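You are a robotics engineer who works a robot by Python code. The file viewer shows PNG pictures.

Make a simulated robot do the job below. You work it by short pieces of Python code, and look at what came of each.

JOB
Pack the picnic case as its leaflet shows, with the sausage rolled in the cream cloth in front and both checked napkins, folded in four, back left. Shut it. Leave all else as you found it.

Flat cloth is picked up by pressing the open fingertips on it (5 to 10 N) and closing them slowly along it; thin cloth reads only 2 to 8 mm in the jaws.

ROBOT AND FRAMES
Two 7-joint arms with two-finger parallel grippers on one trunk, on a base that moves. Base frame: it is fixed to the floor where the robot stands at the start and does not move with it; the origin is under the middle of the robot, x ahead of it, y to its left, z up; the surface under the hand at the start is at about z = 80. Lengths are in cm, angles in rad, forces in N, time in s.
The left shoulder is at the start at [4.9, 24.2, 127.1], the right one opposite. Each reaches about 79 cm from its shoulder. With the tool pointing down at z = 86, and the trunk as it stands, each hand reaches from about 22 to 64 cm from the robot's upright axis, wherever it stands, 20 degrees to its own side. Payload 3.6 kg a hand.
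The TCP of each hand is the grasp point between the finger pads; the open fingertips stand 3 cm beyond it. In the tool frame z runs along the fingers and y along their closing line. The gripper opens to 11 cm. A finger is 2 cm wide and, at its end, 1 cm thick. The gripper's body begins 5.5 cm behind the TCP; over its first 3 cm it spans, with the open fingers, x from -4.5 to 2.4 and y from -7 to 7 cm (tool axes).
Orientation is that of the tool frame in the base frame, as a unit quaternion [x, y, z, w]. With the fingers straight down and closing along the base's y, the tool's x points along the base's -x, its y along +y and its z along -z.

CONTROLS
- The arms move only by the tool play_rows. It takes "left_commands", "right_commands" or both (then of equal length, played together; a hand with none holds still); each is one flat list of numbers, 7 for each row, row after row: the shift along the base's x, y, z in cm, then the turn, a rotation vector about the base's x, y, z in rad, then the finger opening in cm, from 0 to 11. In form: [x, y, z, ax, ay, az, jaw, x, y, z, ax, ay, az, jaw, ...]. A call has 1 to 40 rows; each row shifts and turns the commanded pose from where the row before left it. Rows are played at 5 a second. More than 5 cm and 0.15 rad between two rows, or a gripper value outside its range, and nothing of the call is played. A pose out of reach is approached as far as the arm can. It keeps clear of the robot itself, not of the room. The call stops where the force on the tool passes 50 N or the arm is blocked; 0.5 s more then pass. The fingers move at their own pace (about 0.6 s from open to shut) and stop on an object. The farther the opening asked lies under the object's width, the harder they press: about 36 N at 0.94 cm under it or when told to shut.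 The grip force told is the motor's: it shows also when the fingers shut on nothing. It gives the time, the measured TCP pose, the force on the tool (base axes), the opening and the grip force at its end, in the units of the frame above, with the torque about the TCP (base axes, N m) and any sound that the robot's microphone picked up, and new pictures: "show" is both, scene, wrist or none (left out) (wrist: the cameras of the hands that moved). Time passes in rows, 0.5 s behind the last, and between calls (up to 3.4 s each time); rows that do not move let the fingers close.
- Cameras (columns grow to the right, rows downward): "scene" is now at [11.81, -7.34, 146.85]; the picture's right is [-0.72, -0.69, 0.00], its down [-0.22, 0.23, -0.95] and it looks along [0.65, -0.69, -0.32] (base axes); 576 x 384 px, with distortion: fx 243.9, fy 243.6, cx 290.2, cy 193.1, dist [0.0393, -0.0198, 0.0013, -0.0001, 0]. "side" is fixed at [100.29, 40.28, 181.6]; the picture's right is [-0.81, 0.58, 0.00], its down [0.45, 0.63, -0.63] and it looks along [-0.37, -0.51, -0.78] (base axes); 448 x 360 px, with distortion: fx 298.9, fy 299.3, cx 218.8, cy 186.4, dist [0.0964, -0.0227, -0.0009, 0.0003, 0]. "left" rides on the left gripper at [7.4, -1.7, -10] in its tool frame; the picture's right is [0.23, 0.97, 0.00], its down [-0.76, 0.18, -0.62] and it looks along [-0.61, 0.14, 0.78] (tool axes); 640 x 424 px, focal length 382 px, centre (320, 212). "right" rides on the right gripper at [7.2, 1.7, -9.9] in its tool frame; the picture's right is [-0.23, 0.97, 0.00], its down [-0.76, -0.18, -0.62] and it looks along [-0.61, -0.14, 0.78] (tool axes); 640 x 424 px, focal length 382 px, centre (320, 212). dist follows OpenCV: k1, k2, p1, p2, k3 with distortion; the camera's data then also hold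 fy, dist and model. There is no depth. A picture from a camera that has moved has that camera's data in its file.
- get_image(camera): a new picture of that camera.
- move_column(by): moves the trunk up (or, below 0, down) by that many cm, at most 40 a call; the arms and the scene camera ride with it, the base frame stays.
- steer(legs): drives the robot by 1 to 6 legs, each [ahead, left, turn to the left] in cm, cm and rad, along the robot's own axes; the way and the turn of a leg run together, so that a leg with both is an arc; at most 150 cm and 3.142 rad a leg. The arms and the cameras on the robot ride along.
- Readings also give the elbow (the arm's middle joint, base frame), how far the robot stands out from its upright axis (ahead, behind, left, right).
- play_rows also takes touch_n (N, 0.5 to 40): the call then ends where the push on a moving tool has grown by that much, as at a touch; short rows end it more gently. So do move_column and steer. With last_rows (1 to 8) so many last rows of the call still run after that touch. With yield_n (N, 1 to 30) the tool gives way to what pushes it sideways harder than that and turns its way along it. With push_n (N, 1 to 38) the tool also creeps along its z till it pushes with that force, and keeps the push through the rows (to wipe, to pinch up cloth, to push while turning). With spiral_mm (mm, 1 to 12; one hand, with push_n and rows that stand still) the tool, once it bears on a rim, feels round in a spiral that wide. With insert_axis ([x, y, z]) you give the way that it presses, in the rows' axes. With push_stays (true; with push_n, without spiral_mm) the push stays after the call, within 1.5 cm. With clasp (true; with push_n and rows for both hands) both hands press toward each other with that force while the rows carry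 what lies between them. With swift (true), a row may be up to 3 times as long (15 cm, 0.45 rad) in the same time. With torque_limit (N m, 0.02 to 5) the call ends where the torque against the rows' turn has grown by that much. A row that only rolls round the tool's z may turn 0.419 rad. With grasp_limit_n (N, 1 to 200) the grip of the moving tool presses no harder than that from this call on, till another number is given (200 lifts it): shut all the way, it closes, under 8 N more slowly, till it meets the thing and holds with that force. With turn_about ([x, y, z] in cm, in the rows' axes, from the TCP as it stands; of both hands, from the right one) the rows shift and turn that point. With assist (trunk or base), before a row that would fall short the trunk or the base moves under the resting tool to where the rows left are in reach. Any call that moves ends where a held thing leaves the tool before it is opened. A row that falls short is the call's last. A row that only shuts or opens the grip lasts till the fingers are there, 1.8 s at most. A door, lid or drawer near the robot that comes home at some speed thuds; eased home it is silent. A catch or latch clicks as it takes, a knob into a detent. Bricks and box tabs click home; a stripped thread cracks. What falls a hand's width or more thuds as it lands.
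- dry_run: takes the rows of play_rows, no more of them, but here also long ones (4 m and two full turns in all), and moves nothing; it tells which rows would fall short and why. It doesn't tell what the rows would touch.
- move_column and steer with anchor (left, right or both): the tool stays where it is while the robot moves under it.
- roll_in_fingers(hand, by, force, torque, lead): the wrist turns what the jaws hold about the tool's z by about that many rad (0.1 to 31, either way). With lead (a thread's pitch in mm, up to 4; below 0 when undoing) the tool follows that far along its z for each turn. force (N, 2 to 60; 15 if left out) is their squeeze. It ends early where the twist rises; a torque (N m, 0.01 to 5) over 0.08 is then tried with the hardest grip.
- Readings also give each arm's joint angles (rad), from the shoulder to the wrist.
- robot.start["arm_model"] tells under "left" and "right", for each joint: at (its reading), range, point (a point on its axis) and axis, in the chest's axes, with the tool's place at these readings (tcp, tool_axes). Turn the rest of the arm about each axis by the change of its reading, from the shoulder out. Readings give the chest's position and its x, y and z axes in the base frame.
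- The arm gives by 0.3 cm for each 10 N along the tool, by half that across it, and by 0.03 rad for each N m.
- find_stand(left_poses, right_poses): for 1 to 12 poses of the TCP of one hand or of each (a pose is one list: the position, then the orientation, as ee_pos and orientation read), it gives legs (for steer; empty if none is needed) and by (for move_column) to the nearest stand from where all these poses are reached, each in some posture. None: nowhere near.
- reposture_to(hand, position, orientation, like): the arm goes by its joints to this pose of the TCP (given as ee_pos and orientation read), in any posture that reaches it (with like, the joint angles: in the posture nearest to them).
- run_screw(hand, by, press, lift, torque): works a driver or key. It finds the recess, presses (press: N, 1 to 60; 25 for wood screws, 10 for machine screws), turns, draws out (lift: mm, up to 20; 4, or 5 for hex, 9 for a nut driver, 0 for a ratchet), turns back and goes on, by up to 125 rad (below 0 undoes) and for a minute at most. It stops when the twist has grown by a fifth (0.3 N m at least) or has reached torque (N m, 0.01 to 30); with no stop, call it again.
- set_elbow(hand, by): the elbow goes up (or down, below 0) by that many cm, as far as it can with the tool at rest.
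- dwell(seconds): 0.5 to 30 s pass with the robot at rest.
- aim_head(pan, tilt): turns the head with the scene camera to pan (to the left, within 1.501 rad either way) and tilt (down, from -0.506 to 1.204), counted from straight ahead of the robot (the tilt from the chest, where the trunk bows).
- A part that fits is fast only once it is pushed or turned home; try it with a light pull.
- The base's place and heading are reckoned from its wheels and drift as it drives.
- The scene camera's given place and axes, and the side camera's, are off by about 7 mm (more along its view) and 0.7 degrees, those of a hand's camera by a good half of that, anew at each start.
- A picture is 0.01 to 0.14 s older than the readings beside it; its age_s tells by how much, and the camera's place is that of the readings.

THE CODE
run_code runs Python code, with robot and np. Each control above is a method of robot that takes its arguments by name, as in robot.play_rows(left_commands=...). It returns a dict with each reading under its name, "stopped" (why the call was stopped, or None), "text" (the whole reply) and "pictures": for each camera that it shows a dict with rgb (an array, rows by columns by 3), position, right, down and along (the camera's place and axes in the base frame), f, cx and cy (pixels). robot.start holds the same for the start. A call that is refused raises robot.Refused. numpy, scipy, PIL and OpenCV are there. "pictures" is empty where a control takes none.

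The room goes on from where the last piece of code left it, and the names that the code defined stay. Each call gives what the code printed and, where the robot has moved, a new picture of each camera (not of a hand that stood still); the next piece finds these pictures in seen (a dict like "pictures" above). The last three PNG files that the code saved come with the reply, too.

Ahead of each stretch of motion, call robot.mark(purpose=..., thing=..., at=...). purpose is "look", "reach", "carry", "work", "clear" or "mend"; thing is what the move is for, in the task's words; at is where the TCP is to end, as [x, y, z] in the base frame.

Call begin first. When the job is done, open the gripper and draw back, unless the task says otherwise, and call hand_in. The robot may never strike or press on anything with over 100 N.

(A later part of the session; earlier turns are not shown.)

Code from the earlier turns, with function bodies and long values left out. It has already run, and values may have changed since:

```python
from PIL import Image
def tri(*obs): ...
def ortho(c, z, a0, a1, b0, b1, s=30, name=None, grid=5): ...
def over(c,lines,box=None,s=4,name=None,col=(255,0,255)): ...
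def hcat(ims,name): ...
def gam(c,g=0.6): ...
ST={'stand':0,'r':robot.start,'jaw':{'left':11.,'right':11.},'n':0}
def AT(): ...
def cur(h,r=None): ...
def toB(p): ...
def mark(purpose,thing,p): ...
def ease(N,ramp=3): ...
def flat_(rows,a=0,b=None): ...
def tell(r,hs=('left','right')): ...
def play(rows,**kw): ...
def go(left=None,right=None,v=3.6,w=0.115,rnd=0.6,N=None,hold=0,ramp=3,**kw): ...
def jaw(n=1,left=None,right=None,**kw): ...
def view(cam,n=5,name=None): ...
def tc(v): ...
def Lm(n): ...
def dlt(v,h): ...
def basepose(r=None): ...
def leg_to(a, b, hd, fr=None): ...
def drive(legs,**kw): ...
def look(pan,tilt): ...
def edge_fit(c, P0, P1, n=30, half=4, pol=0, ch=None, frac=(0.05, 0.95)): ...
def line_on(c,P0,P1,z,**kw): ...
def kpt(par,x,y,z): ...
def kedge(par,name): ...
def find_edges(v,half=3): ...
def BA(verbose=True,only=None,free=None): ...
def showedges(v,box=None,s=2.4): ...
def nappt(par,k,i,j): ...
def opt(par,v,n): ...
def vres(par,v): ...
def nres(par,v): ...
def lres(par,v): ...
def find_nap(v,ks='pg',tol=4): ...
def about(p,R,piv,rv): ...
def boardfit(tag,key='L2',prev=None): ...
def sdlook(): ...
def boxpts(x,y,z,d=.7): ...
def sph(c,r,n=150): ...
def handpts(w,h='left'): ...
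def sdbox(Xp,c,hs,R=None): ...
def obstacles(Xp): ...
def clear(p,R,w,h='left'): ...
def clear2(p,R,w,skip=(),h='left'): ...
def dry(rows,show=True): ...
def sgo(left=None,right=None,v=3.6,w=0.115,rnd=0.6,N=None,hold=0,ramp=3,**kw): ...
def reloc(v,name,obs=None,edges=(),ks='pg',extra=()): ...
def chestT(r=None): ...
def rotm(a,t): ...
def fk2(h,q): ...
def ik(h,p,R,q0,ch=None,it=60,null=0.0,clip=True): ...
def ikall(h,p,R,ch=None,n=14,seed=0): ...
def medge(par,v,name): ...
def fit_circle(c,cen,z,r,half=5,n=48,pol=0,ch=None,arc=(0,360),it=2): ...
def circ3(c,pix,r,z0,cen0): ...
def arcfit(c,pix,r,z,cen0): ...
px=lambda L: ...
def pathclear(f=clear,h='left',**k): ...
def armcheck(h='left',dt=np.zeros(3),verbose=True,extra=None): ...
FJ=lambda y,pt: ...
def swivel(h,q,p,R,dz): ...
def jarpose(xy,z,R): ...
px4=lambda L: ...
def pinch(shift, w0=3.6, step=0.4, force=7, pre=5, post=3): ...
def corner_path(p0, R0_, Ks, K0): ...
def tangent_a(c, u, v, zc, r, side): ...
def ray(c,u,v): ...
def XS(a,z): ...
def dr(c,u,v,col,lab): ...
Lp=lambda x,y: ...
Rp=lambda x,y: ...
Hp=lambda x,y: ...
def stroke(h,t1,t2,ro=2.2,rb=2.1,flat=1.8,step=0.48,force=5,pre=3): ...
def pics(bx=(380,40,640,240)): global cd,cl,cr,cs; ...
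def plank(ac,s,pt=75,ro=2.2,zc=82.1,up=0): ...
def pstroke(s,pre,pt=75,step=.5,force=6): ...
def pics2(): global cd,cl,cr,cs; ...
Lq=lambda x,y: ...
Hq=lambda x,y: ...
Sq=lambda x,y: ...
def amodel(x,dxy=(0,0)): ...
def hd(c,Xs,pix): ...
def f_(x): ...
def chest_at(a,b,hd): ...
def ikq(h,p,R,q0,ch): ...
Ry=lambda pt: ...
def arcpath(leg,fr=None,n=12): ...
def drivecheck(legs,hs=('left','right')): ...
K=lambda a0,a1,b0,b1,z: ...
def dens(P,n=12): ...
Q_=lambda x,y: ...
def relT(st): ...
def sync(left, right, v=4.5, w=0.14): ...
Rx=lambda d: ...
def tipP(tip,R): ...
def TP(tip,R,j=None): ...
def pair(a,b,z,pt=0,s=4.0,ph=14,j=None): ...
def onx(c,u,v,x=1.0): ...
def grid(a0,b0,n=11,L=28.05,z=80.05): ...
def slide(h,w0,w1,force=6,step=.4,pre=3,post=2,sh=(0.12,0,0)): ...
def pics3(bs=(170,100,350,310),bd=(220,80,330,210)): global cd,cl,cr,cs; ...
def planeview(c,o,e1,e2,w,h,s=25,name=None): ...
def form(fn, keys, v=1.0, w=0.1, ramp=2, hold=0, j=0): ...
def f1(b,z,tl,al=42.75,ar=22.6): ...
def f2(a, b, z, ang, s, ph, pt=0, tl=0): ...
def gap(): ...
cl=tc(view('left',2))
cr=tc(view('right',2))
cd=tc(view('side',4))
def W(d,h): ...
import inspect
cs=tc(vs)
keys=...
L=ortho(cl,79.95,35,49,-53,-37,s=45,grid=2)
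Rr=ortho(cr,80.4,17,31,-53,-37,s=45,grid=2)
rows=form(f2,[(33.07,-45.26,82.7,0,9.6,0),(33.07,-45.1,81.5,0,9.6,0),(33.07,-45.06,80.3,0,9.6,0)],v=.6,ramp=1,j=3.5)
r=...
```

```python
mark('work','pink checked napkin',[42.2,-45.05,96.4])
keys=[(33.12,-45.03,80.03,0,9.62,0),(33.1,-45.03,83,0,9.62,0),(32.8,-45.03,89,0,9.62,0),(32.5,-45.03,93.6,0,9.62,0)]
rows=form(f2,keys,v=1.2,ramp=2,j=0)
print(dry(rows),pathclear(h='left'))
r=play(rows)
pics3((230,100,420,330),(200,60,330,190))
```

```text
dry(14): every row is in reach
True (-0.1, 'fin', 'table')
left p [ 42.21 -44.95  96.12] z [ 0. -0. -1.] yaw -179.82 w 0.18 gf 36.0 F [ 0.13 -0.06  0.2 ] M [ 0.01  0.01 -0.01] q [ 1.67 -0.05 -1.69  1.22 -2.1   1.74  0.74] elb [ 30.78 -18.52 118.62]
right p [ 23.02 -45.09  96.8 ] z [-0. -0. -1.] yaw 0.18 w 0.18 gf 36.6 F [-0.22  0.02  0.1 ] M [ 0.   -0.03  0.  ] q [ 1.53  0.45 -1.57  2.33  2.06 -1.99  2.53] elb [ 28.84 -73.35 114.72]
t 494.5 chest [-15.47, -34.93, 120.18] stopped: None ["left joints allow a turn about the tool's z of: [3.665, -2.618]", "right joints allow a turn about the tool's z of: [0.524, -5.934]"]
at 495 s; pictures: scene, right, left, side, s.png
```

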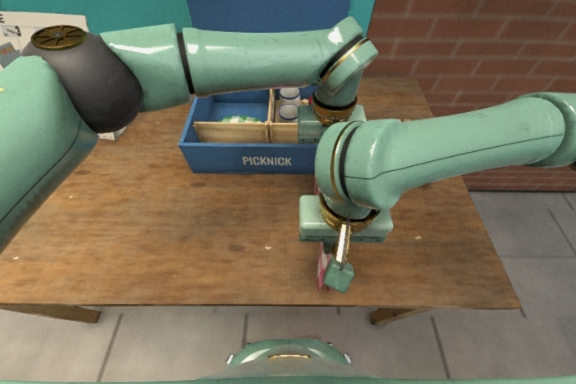

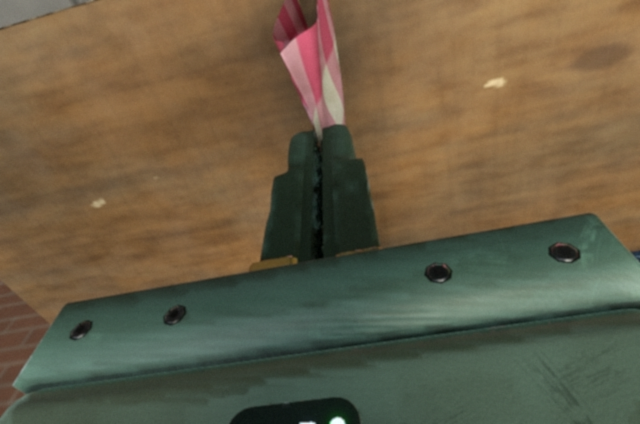

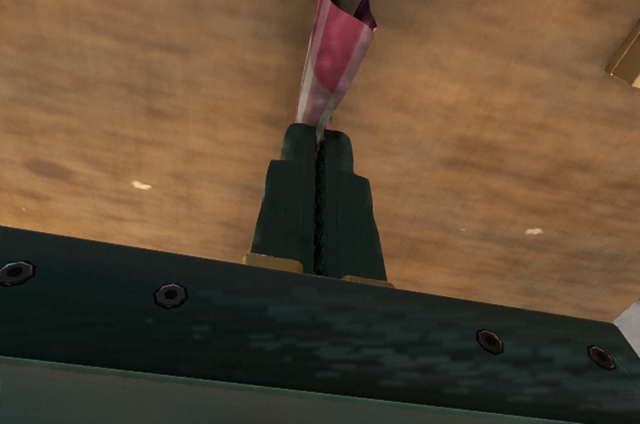

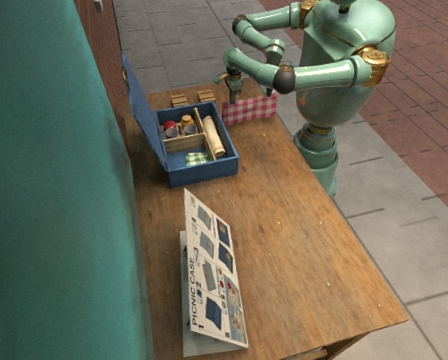

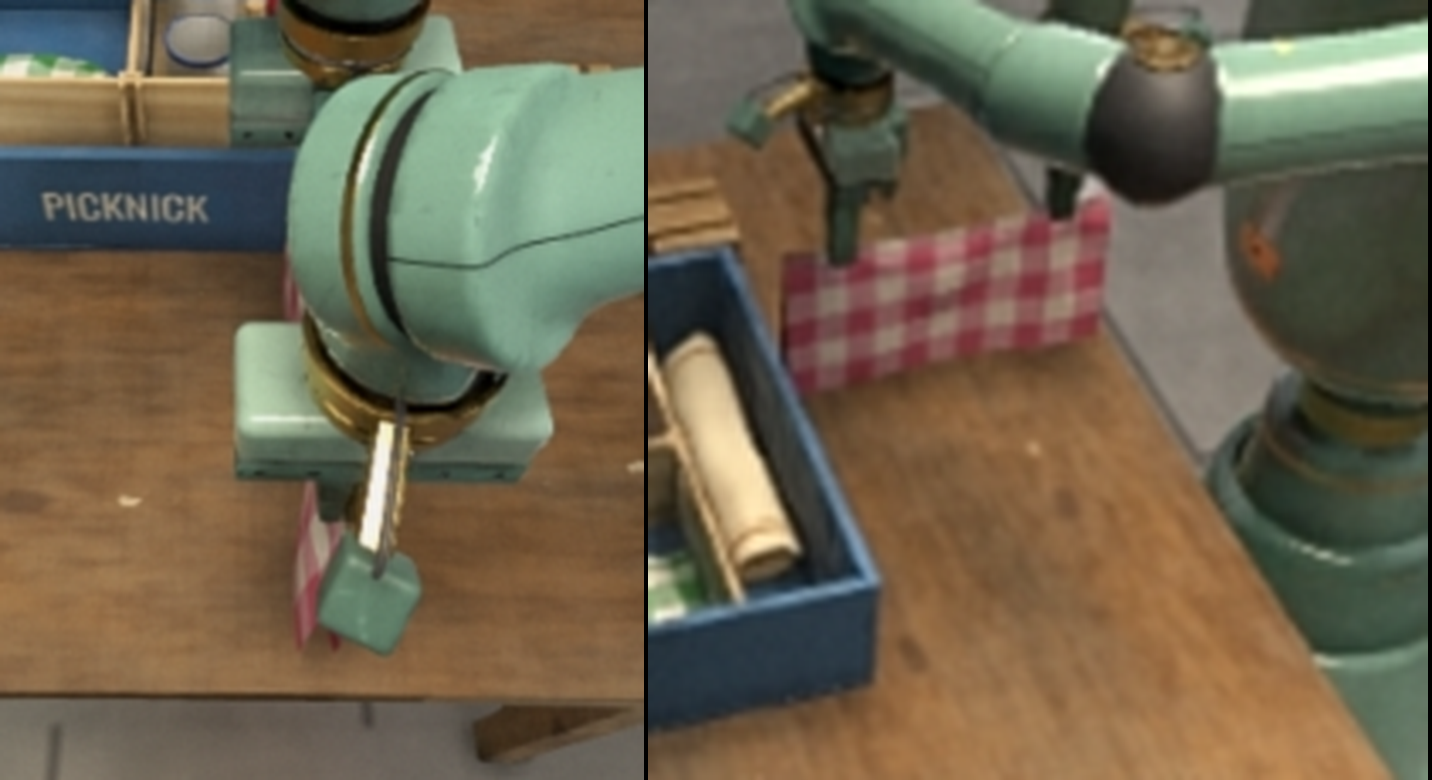

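```python
U=[(0,92,0),(0.9,90.2,0),(4.7,88.7,2),(8.7,85.6,11),(13.3,82.2,20),(16,81.35,20)]
def laykeys(b0,a0=31.8):
    return [(32.6,-45.02,93.4,0,9.6,0,0,0)]+[(a0,b0+u,z,0,9.6,0,0,-t) for u,z,t in U]
for b0 in(-45,-47,-49):
    rows=form(f2,laykeys(b0),v=1.0,w=.08,ramp=2,j=0)
    print(b0,len(rows['left']),dry(rows),pathclear(h='left'),pathclear(h='right',a=('right',)),gap().min())
```

```text
dry(25): right hand would fall short: row 3, 4, 5, 6, 7, 8, 9, 10, 11, 12, 13, 14, 15, 16, 17, 18, 19, 20, 21, 22, 23, 24, 25 (row 3: the arm would meet the robot's body; short by 0.7 cm and 0.0 rad; another posture of the arm reaches the last pose; with assist the robot looks for a place from which the rows are in reach)
-45 25 False (0.4, 'cam', 'case') (1.4, 'fin', 'table') 8.6
dry(26): right hand would fall short: row 9, 10, 11, 12, 13, 14, 15, 16, 17, 18, 19, 20, 21, 22, 23, 24, 25, 26 (row 9: the arm would meet the robot's body; short by 0.9 cm and 0.017 rad; another posture of the arm reaches the last pose; with assist the robot looks for a place from which the rows are in reach)
-47 26 False (0.4, 'cam', 'case') (1.4, 'fin', 'table') 8.6
dry(27): every row is in reach
-49 27 True (0.4, 'cam', 'case') (1.4, 'fin', 'table') 8.6
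at 495 s; pictures: scene, side
```

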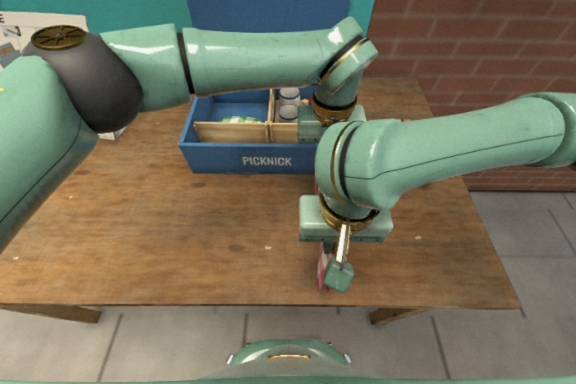

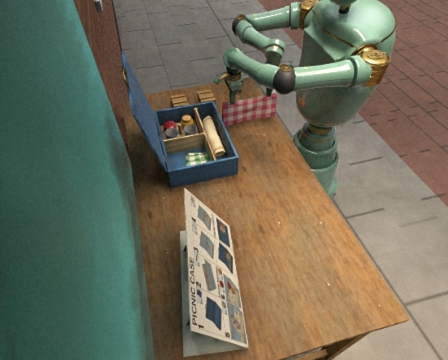

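```python
def laykeys(b0,a0=31.8,k=1,dz=0):
    return [(32.6,-45.02,93.4,0,9.6,0,0,0)]+[(a0,b0+u,z+(dz if u>15 else 0),0,9.6,0,0,-t*k) for u,z,t in U]
for b0,a0,k in((-49.5,31.8,.75),(-49.5,31.8,.85),(-49.5,31.5,1),(-49,32.2,.75)):
    rows=form(f2,laykeys(b0,a0,k),v=1.0,w=.08,ramp=2,j=0)
    print(b0,a0,k,len(rows['left']),dry(rows),pathclear(h='left'),pathclear(h='right',a=('right',)))
    P_,Q_,J_=ST['path']['left'];print([clear(P_[i],Q_[i],0) for i in (-8,-5,-3,-1)])
```

```text
dry(28): every row is in reach
-49.5 31.8 0.75 28 True (1.0, 'cam', 'case') (1.5, 'fin', 'table')
[(3.5, 'fin', 'table'), (1.9, 'fin', 'table'), (1.3, 'cam', 'case'), (1.0, 'cam', 'case')]
dry(28): every row is in reach
-49.5 31.8 0.85 28 True (0.8, 'cam', 'case') (1.5, 'fin', 'table')
[(3.5, 'fin', 'table'), (1.7, 'cam', 'case'), (1.1, 'cam', 'case'), (0.8, 'cam', 'case')]
dry(28): right hand would fall short: row 12, 13, 14, 15, 16, 17, 18, 19, 20, 21, 22, 23, 24, 25, 26, 27, 28 (row 12: the arm would meet the robot's body; short by 0.4 cm and 0.0 rad; another posture of the arm reaches the last pose; with assist the robot looks for a place from which the rows are in reach)
-49.5 31.5 1 28 False (0.4, 'cam', 'case') (1.4, 'fin', 'table')
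[(3.3, 'cam', 'case'), (1.4, 'cam', 'case'), (0.7, 'cam', 'case'), (0.4, 'cam', 'case')]
dry(27): every row is in reach
-49 32.2 0.75 27 True (1.0, 'cam', 'case') (1.5, 'fin', 'table')
[(3.6, 'fin', 'table'), (2.0, 'cam', 'case'), (1.3, 'cam', 'case'), (1.0, 'cam', 'case')]
at 495 s; pictures: scene, side
```

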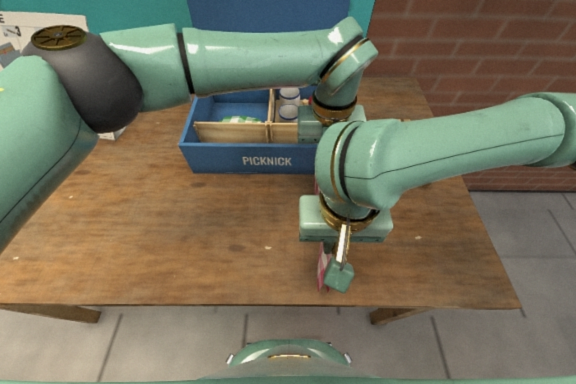

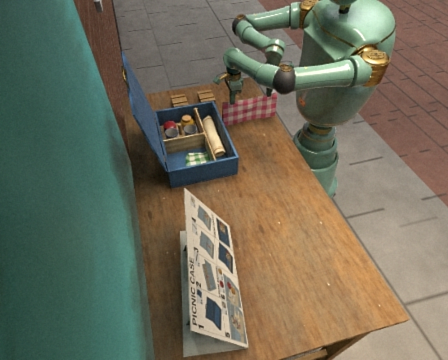

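```python
rows=form(f2,laykeys(-49.3,32.2,.8),v=1.0,w=.08,ramp=2,j=0)
assert dry(rows);print(pathclear(h='left'))
mark('work','pink checked napkin',ST['path']['left'][0][-1])
r=play(rows)
pics3((200,100,420,330),(200,60,330,190))
ortho(cs,80.2,14,50,-56,-24,s=22,name='a.png')
```

```text
dry(27): every row is in reach
(0.9, 'cam', 'case')
left p [ 41.79 -32.47  84.08] z [-0.   -0.28 -0.96] yaw 179.88 w 0.18 gf 35.9 F [-0.02 -0.22  0.3 ] M [ 0.07  0.03 -0.02] q [ 1.35  0.44 -1.62  1.53 -2.12  1.31  0.71] elb [ 27.3   -3.24 109.51]
right p [ 22.55 -32.41  84.63] z [ 0.   -0.28 -0.96] yaw -0.18 w 0.18 gf 36.5 F [0.3  0.33 0.2 ] M [-0.    0.01  0.01] q [ 1.34 -0.14 -1.81  1.64  1.98 -2.09  2.58] elb [ 28.08 -55.09 108.2 ]
t 501.1 chest [-15.46, -34.92, 120.15] stopped: None ["left joints allow a turn about the tool's z of: [3.84, -2.793]", "right joints allow a turn about the tool's z of: [0.524, -5.934]"]
at 501 s; pictures: scene, right, left, side, s.png, a.png
```

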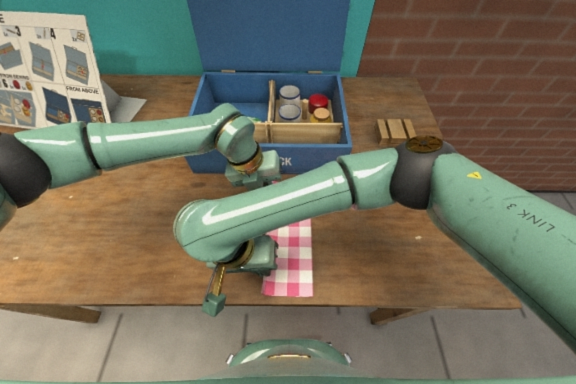

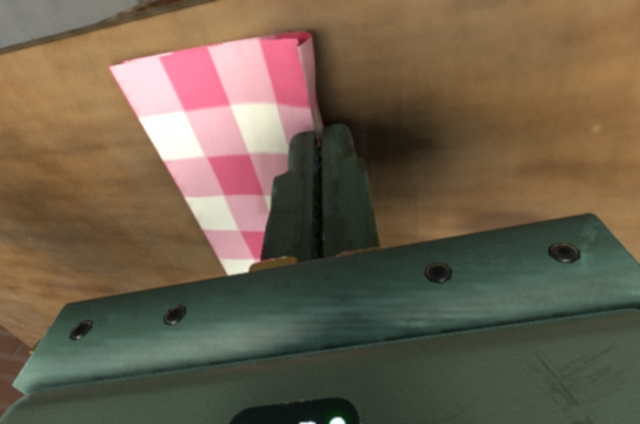

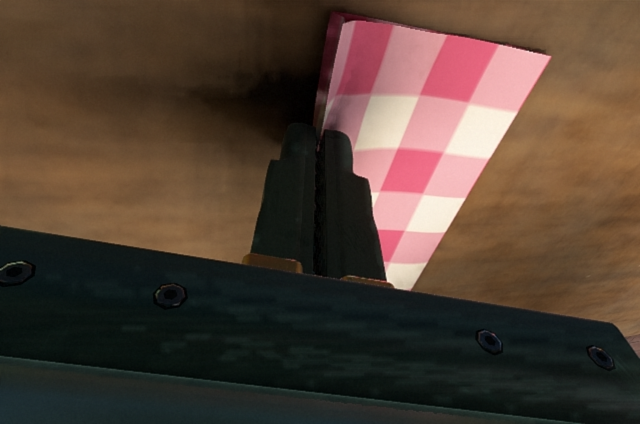

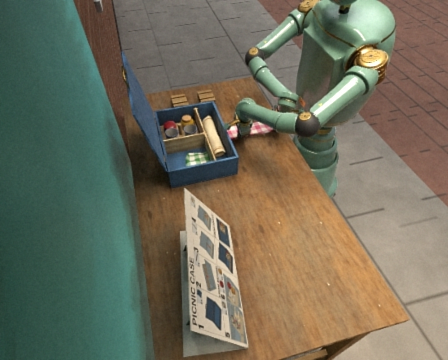

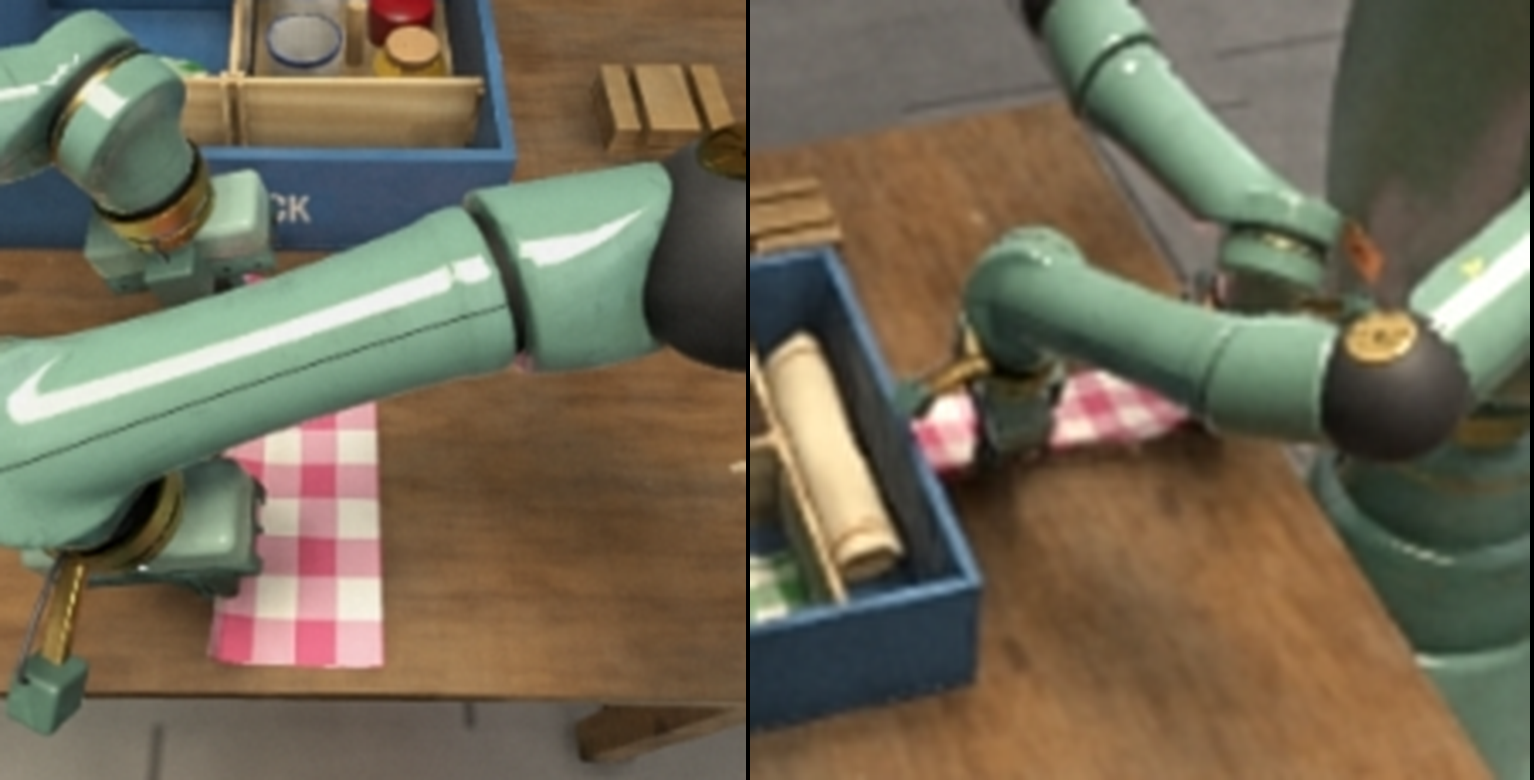

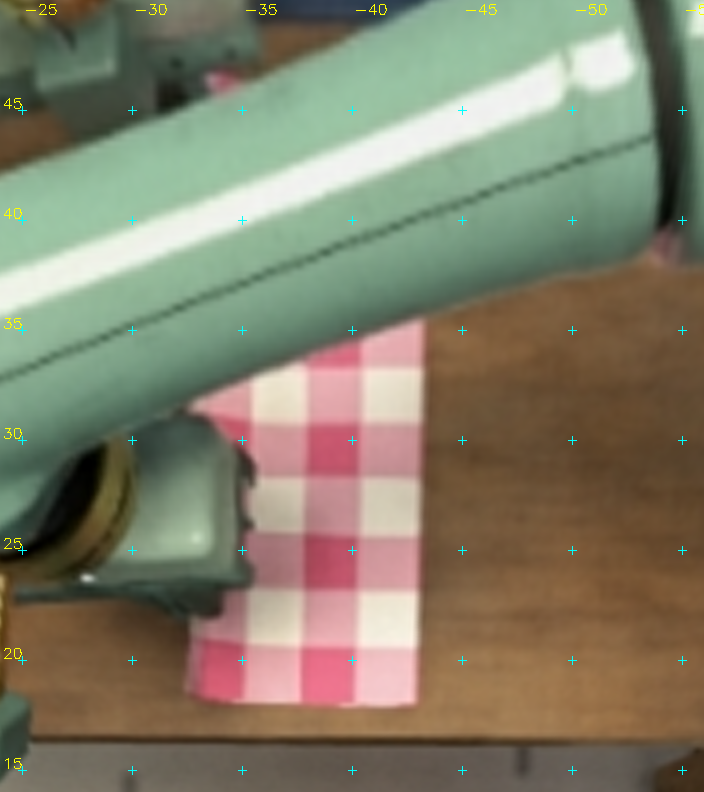

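```python
a=over(gam(cr,.8) if False else cr,[],box=(90,10,370,170),s=4.5);b=over(cl,[],box=(290,0,570,160),s=4.5)
Image.fromarray(np.vstack([a,b])).save('a.png')
L=ortho(cl,80.2,36,49,-47,-29,s=42,grid=2);Rr=ortho(cr,80.6,16,29,-47,-29,s=42,grid=2)
hcat([L,Rr],'b.png')
```

```text
at 501 s; pictures: a.png, b.png
```

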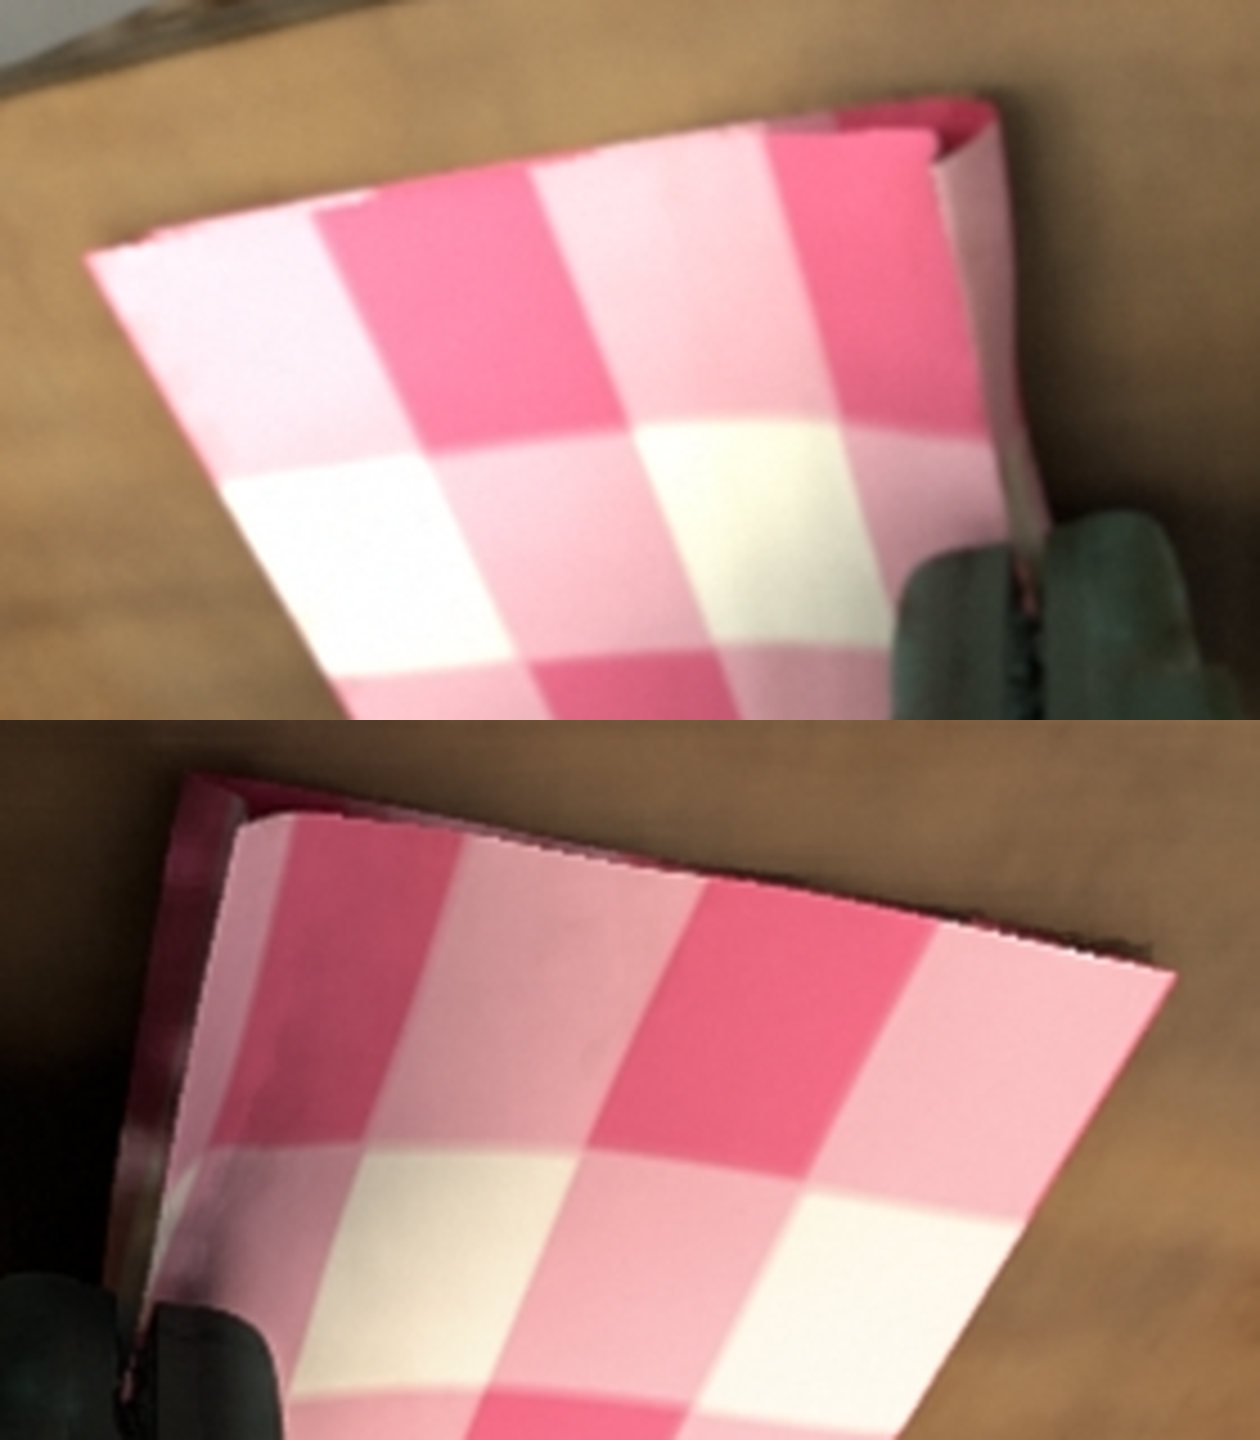

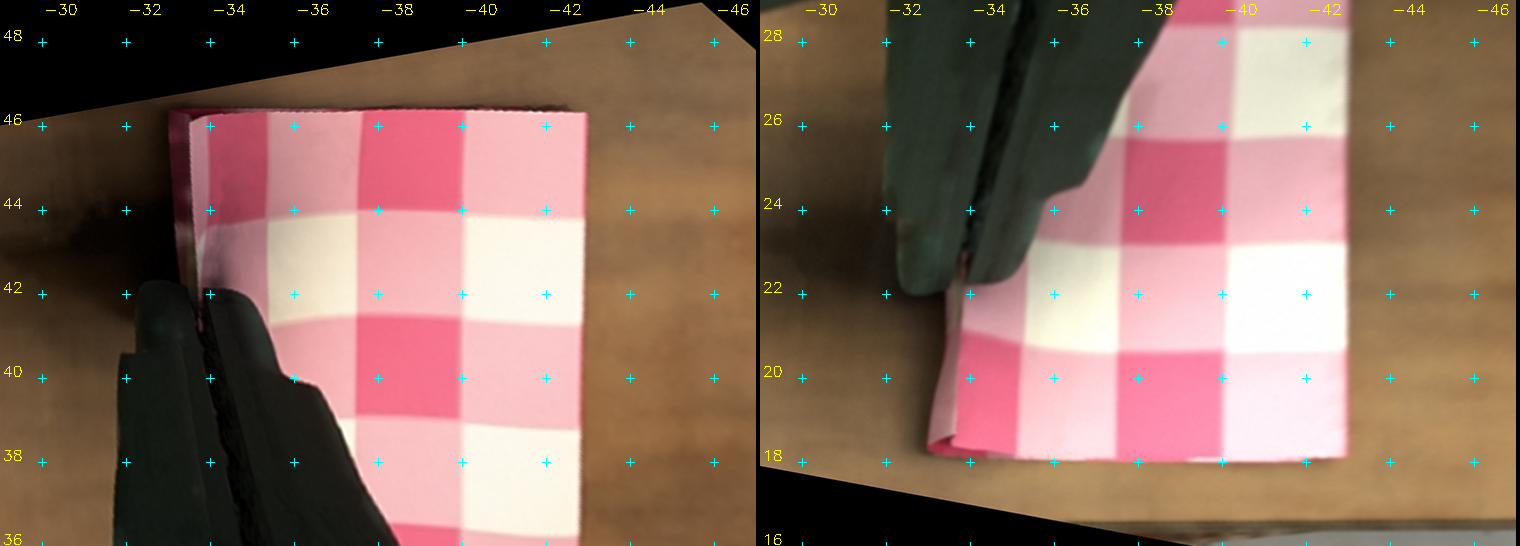

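```python
keys=[(32.2,-33.3,81.35,0,9.6,0,0,-16),(32.2,-36.5,84,0,9.6,0,0,-11),(32.3,-41.5,89,0,9.6,0,0,-4),(32.6,-46,93.2,0,9.6,0,0,0),(32.6,-49.7,94.8,0,9.6,0,0,0)]
rows=form(f2,keys,v=1.4,w=.08,ramp=3,j=0)
ok=dry(rows);print(pathclear(h='left'))
if ok:
    mark('mend','pink checked napkin',ST['path']['left'][0][-1])
    r=play(rows)
    pics3((230,100,420,330),(200,60,330,190))
```

```text
dry(19): every row is in reach
(0.8, 'cam', 'case')
left p [ 42.24 -49.75  97.74] z [ 0.  0. -1.] yaw -179.93 w 0.18 gf 36.7 F [ 0.13 -0.06  0.  ] M [-0.02  0.02 -0.01] q [ 1.7  -0.23 -1.7   1.   -2.05  1.77  0.67] elb [ 29.63 -23.81 119.61]
right p [ 23.09 -49.72  98.13] z [-0.   -0.01 -1.  ] yaw 0.18 w 0.18 gf 35.9 F [0.06 0.13 0.1 ] M [-0.04  0.02  0.  ] q [ 1.54  0.63 -1.52  2.43  2.12 -2.01  2.46] elb [ 26.7  -78.28 115.61]
t 505.5 chest [-15.49, -34.93, 120.22] stopped: None ["left joints allow a turn about the tool's z of: [3.665, -2.618]", "right joints allow a turn about the tool's z of: [0.698, -5.934]"]
at 506 s; pictures: scene, right, left, side, s.png
```

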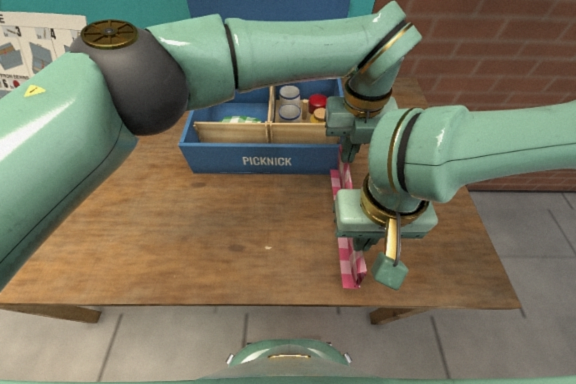

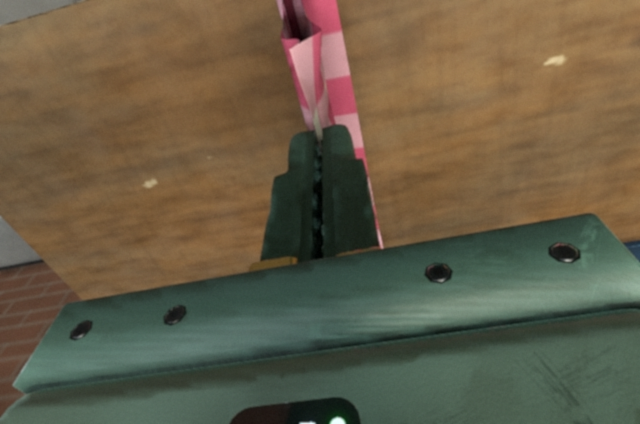

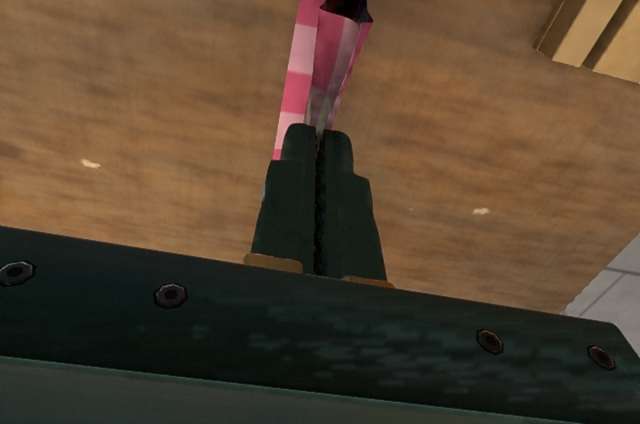

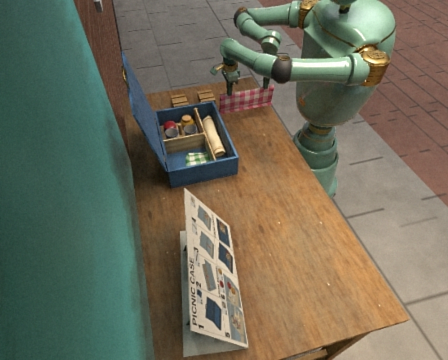

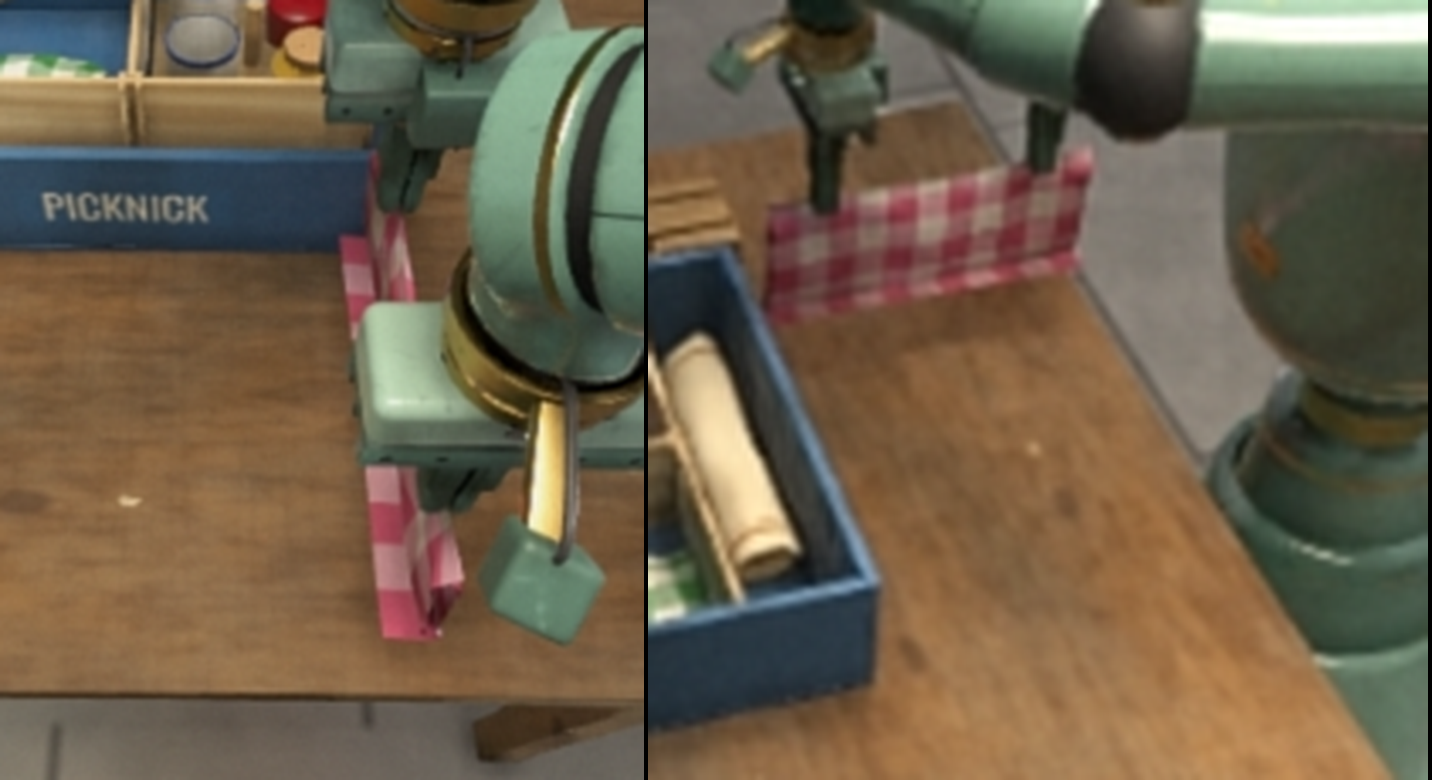

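```python
c0=(cl,cr,cs,cd)
ST['r']=robot.dwell(seconds=3)
pics3((310,150,380,310),(205,75,290,125))
a=over(c0[1],[],box=(250,0,410,140),s=4);b=over(cr,[],box=(250,0,410,140),s=4)
a2=over(c0[0],[],box=(250,0,410,140),s=4);b2=over(cl,[],box=(250,0,410,140),s=4)
Image.fromarray(np.vstack([np.hstack([a,b]),np.hstack([a2,b2])])).save('a.png')
```

```text
at 509 s; pictures: scene, side, s.png, a.png
```

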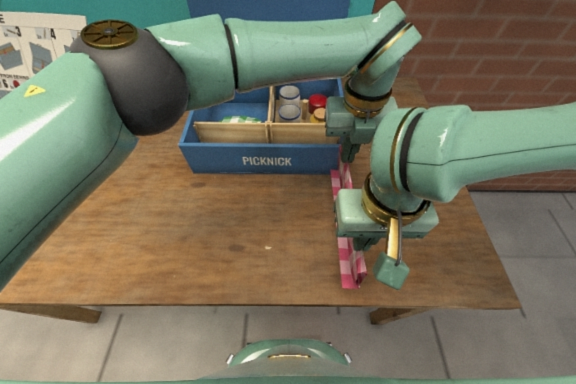

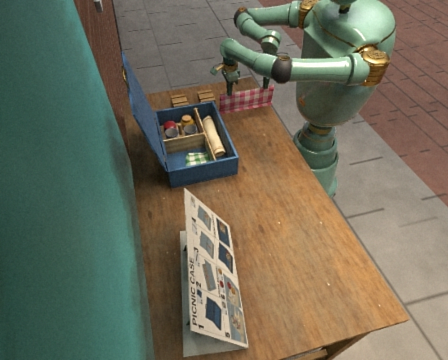

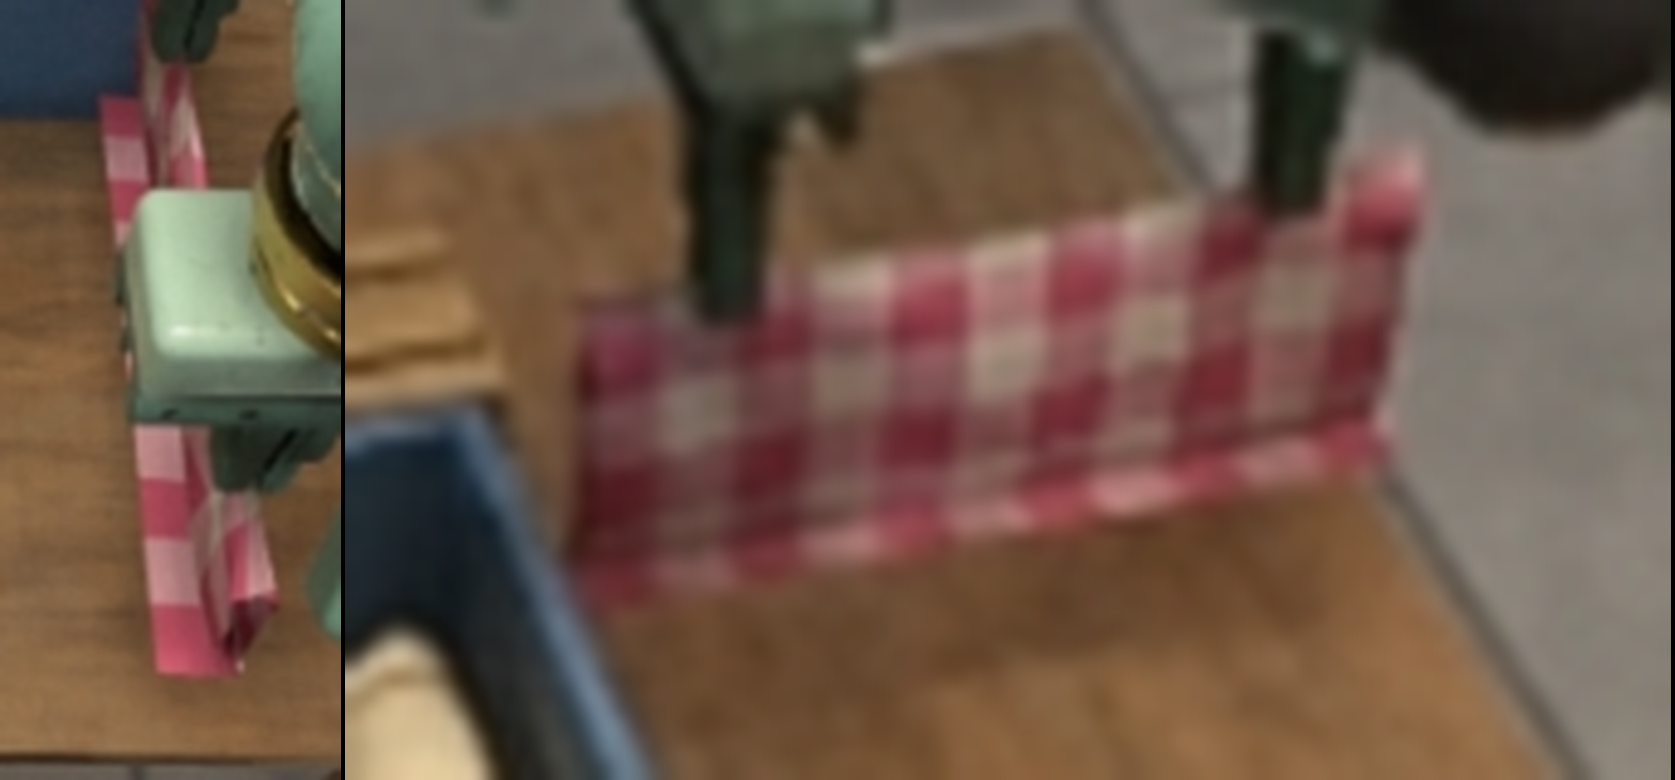

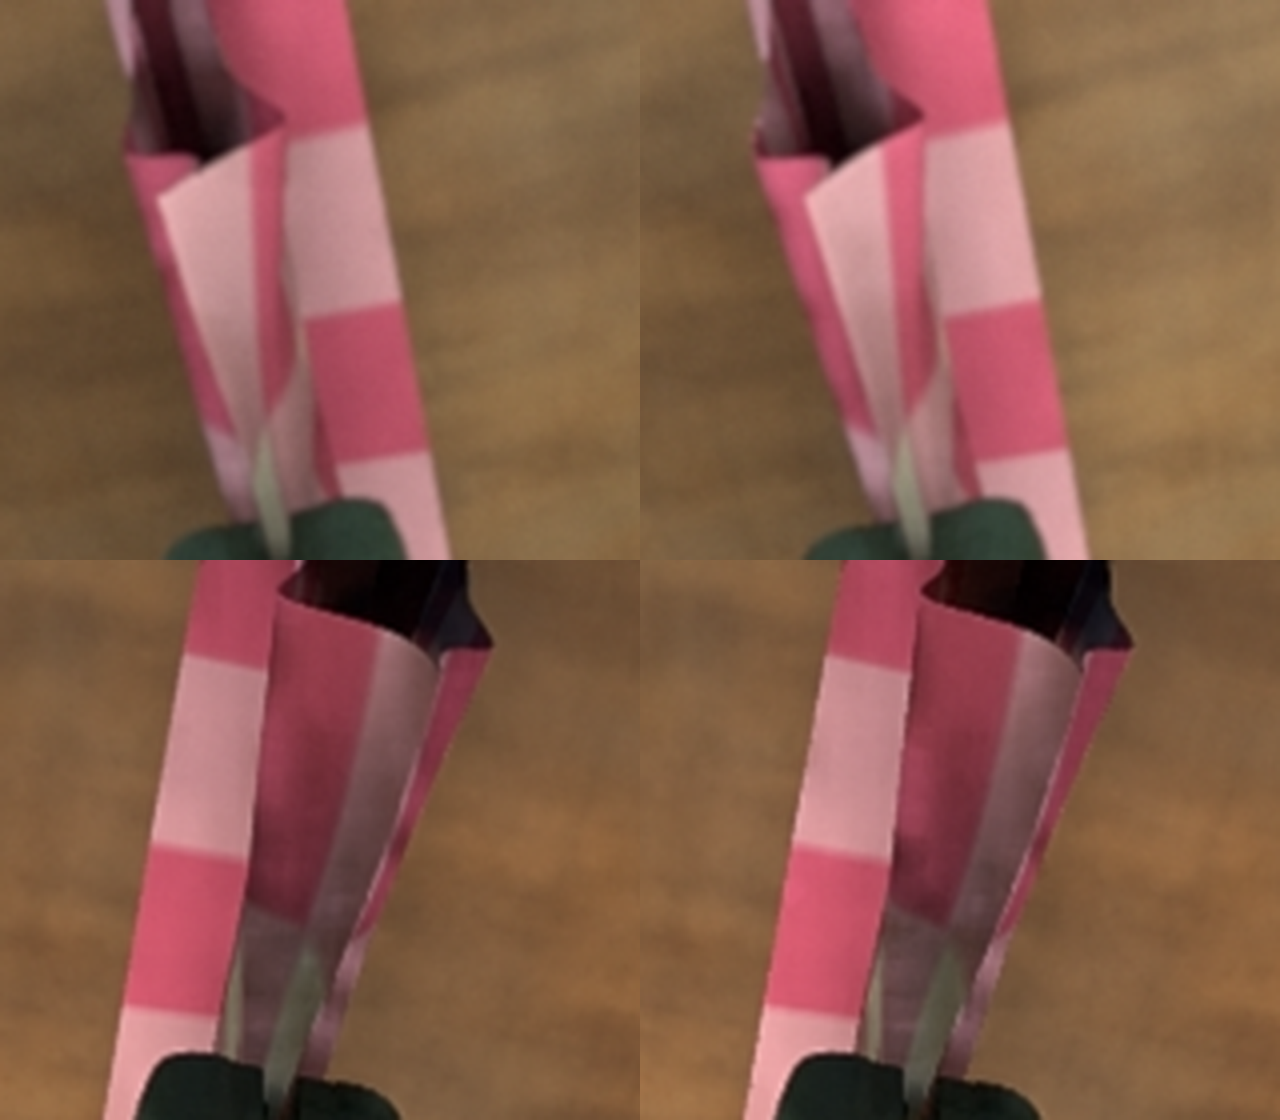

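```python
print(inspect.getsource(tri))
cs=tc(view('scene',10));cd=tc(view('side',12));cr=tc(view('right',4));cl=tc(view('left',4))
a=over(cs,[],box=(335,245,375,295),s=15);b=over(gam(cd,.8),[],box=(250,80,282,112),s=750/32)
hcat([a,b],'a.png')
a=over(gam(cr,.6),[],box=(265,0,365,70),s=8);b=over(gam(cl,.5),[],box=(285,0,385,70),s=8)
hcat([a,b],'b.png')
print(tri([(cs,(342.2,287.4)),(cd,(271.7,104.2))]) , tri([(cs,(330.7,169.7)),(cd,(220.7,114))]))
```

```text
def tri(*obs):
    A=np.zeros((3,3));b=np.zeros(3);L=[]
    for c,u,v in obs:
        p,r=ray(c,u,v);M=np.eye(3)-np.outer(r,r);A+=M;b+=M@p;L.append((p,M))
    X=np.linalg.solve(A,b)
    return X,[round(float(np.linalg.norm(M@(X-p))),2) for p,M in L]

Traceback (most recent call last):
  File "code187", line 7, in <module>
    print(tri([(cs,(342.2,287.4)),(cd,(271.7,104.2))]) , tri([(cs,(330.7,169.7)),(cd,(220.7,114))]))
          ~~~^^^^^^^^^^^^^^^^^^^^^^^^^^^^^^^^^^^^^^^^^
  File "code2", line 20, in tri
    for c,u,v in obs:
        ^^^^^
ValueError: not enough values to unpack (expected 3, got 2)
at 509 s; pictures: a.png, b.png
```

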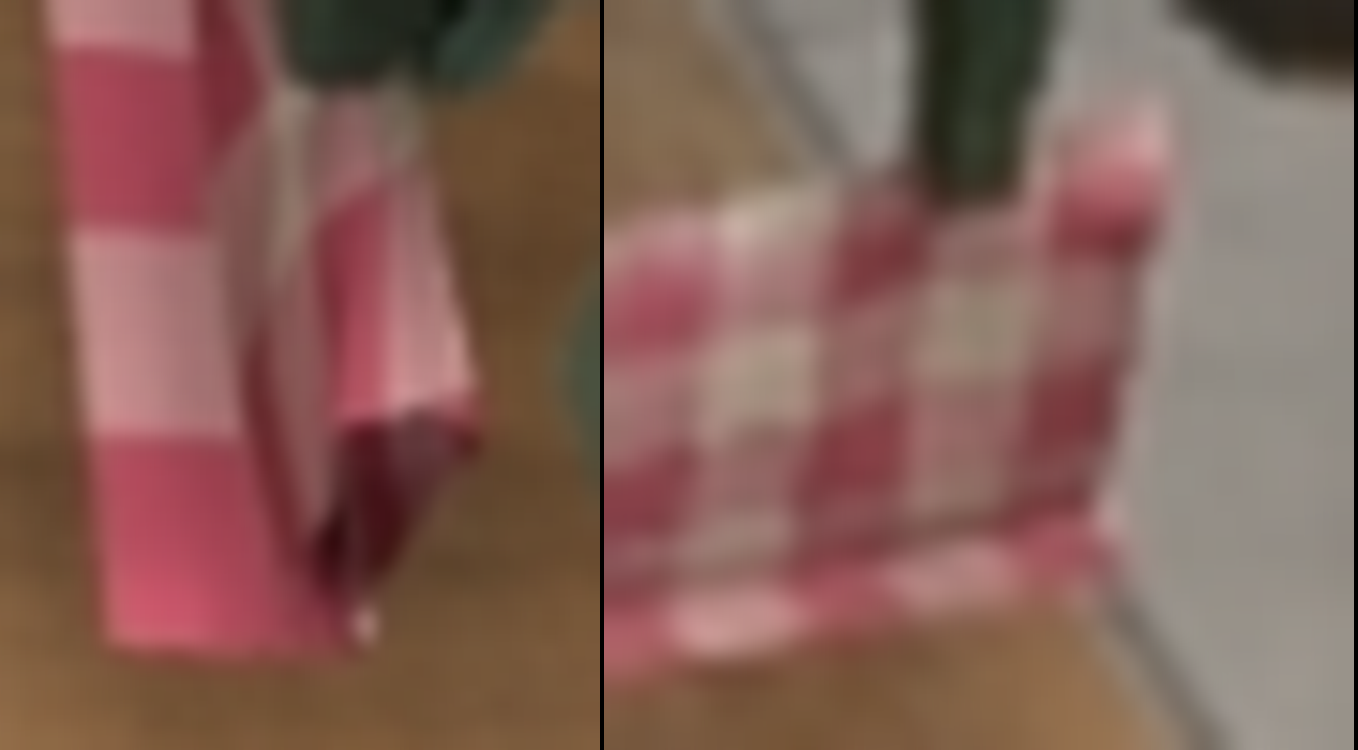

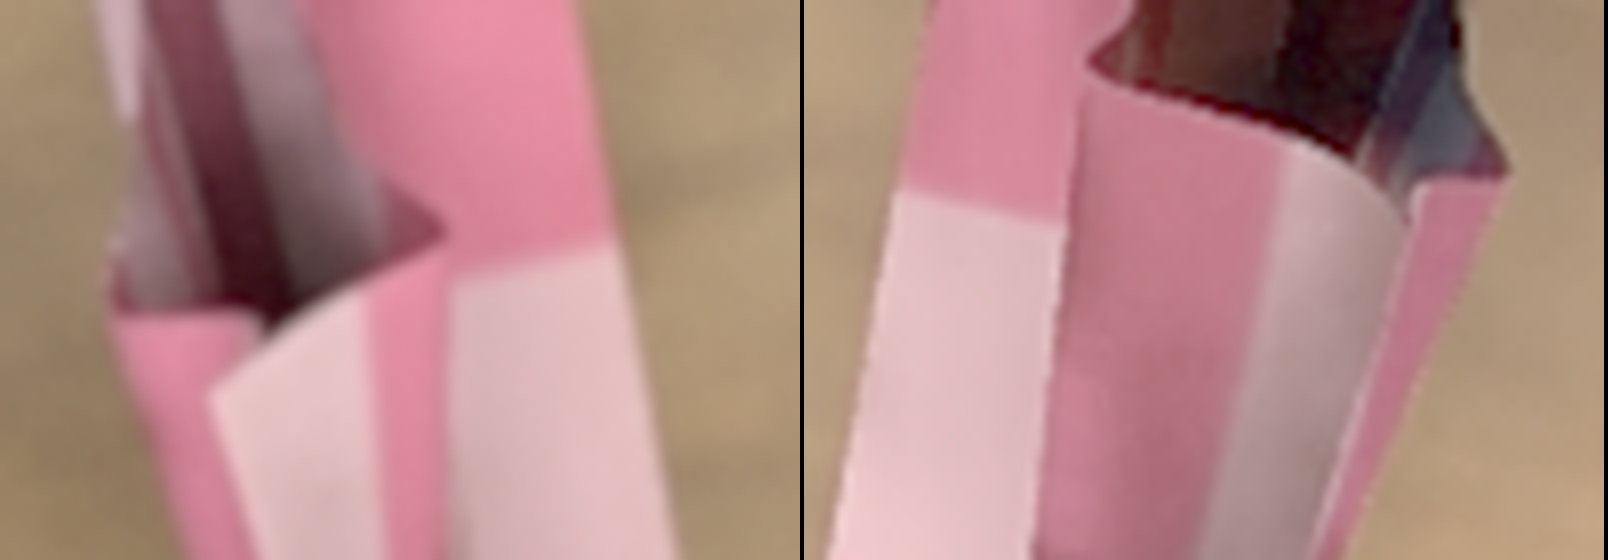

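```python
print(tri((cs,342.3,288.1),(cd,250+(1115-604)/23.44,80+585/23.44)) , tri((cs,330.7,169.7),(cd,220.7,114)))
print(tri((cs,335+365/15,245+635/15),(cd,250+(1105-604)/23.44,80+520/23.44)))
# hem edge at first check line
print(tri((cs,335+88/15,245+437/15),(cr,265+612/8,240/8)))
print(tri((cs,330+.9,150+135/4.875),(cl,285+(900-804)/8,190/8)))
def ona(c,u,v,a):
    p,r=ray(c,u,v);return p+r*(a-p[0])/r[0]
for u,v in((110,645),(355,650),(368,625),(480,430),(470,385),(340,432),(315,545)):
    print((u,v),ona(cs,335+u/15,245+v/15,18.7).round(2))
```

```text
(array([ 18.7 , -48.18,  85.07]), [0.17, 0.17]) (array([ 46.51, -48.42,  85.37]), [0.07, 0.07])
(array([ 18.38, -50.94,  85.15]), [0.42, 0.42])
(array([ 21.12, -48.12,  84.94]), [0.02, 0.02])
(array([ 44.27, -48.2 ,  84.99]), [0.08, 0.08])
(110, 645) [ 18.7  -48.19  84.53]
(355, 650) [ 18.7  -51.3   84.36]
(368, 625) [ 18.7  -51.13  85.77]
(480, 430) [ 18.7  -50.14  94.76]
(470, 385) [ 18.7  -49.6   96.42]
(340, 432) [ 18.7  -48.73  94.64]
(315, 545) [ 18.7  -49.57  89.82]
at 509 s; pictures: none, as the robot has not moved
```

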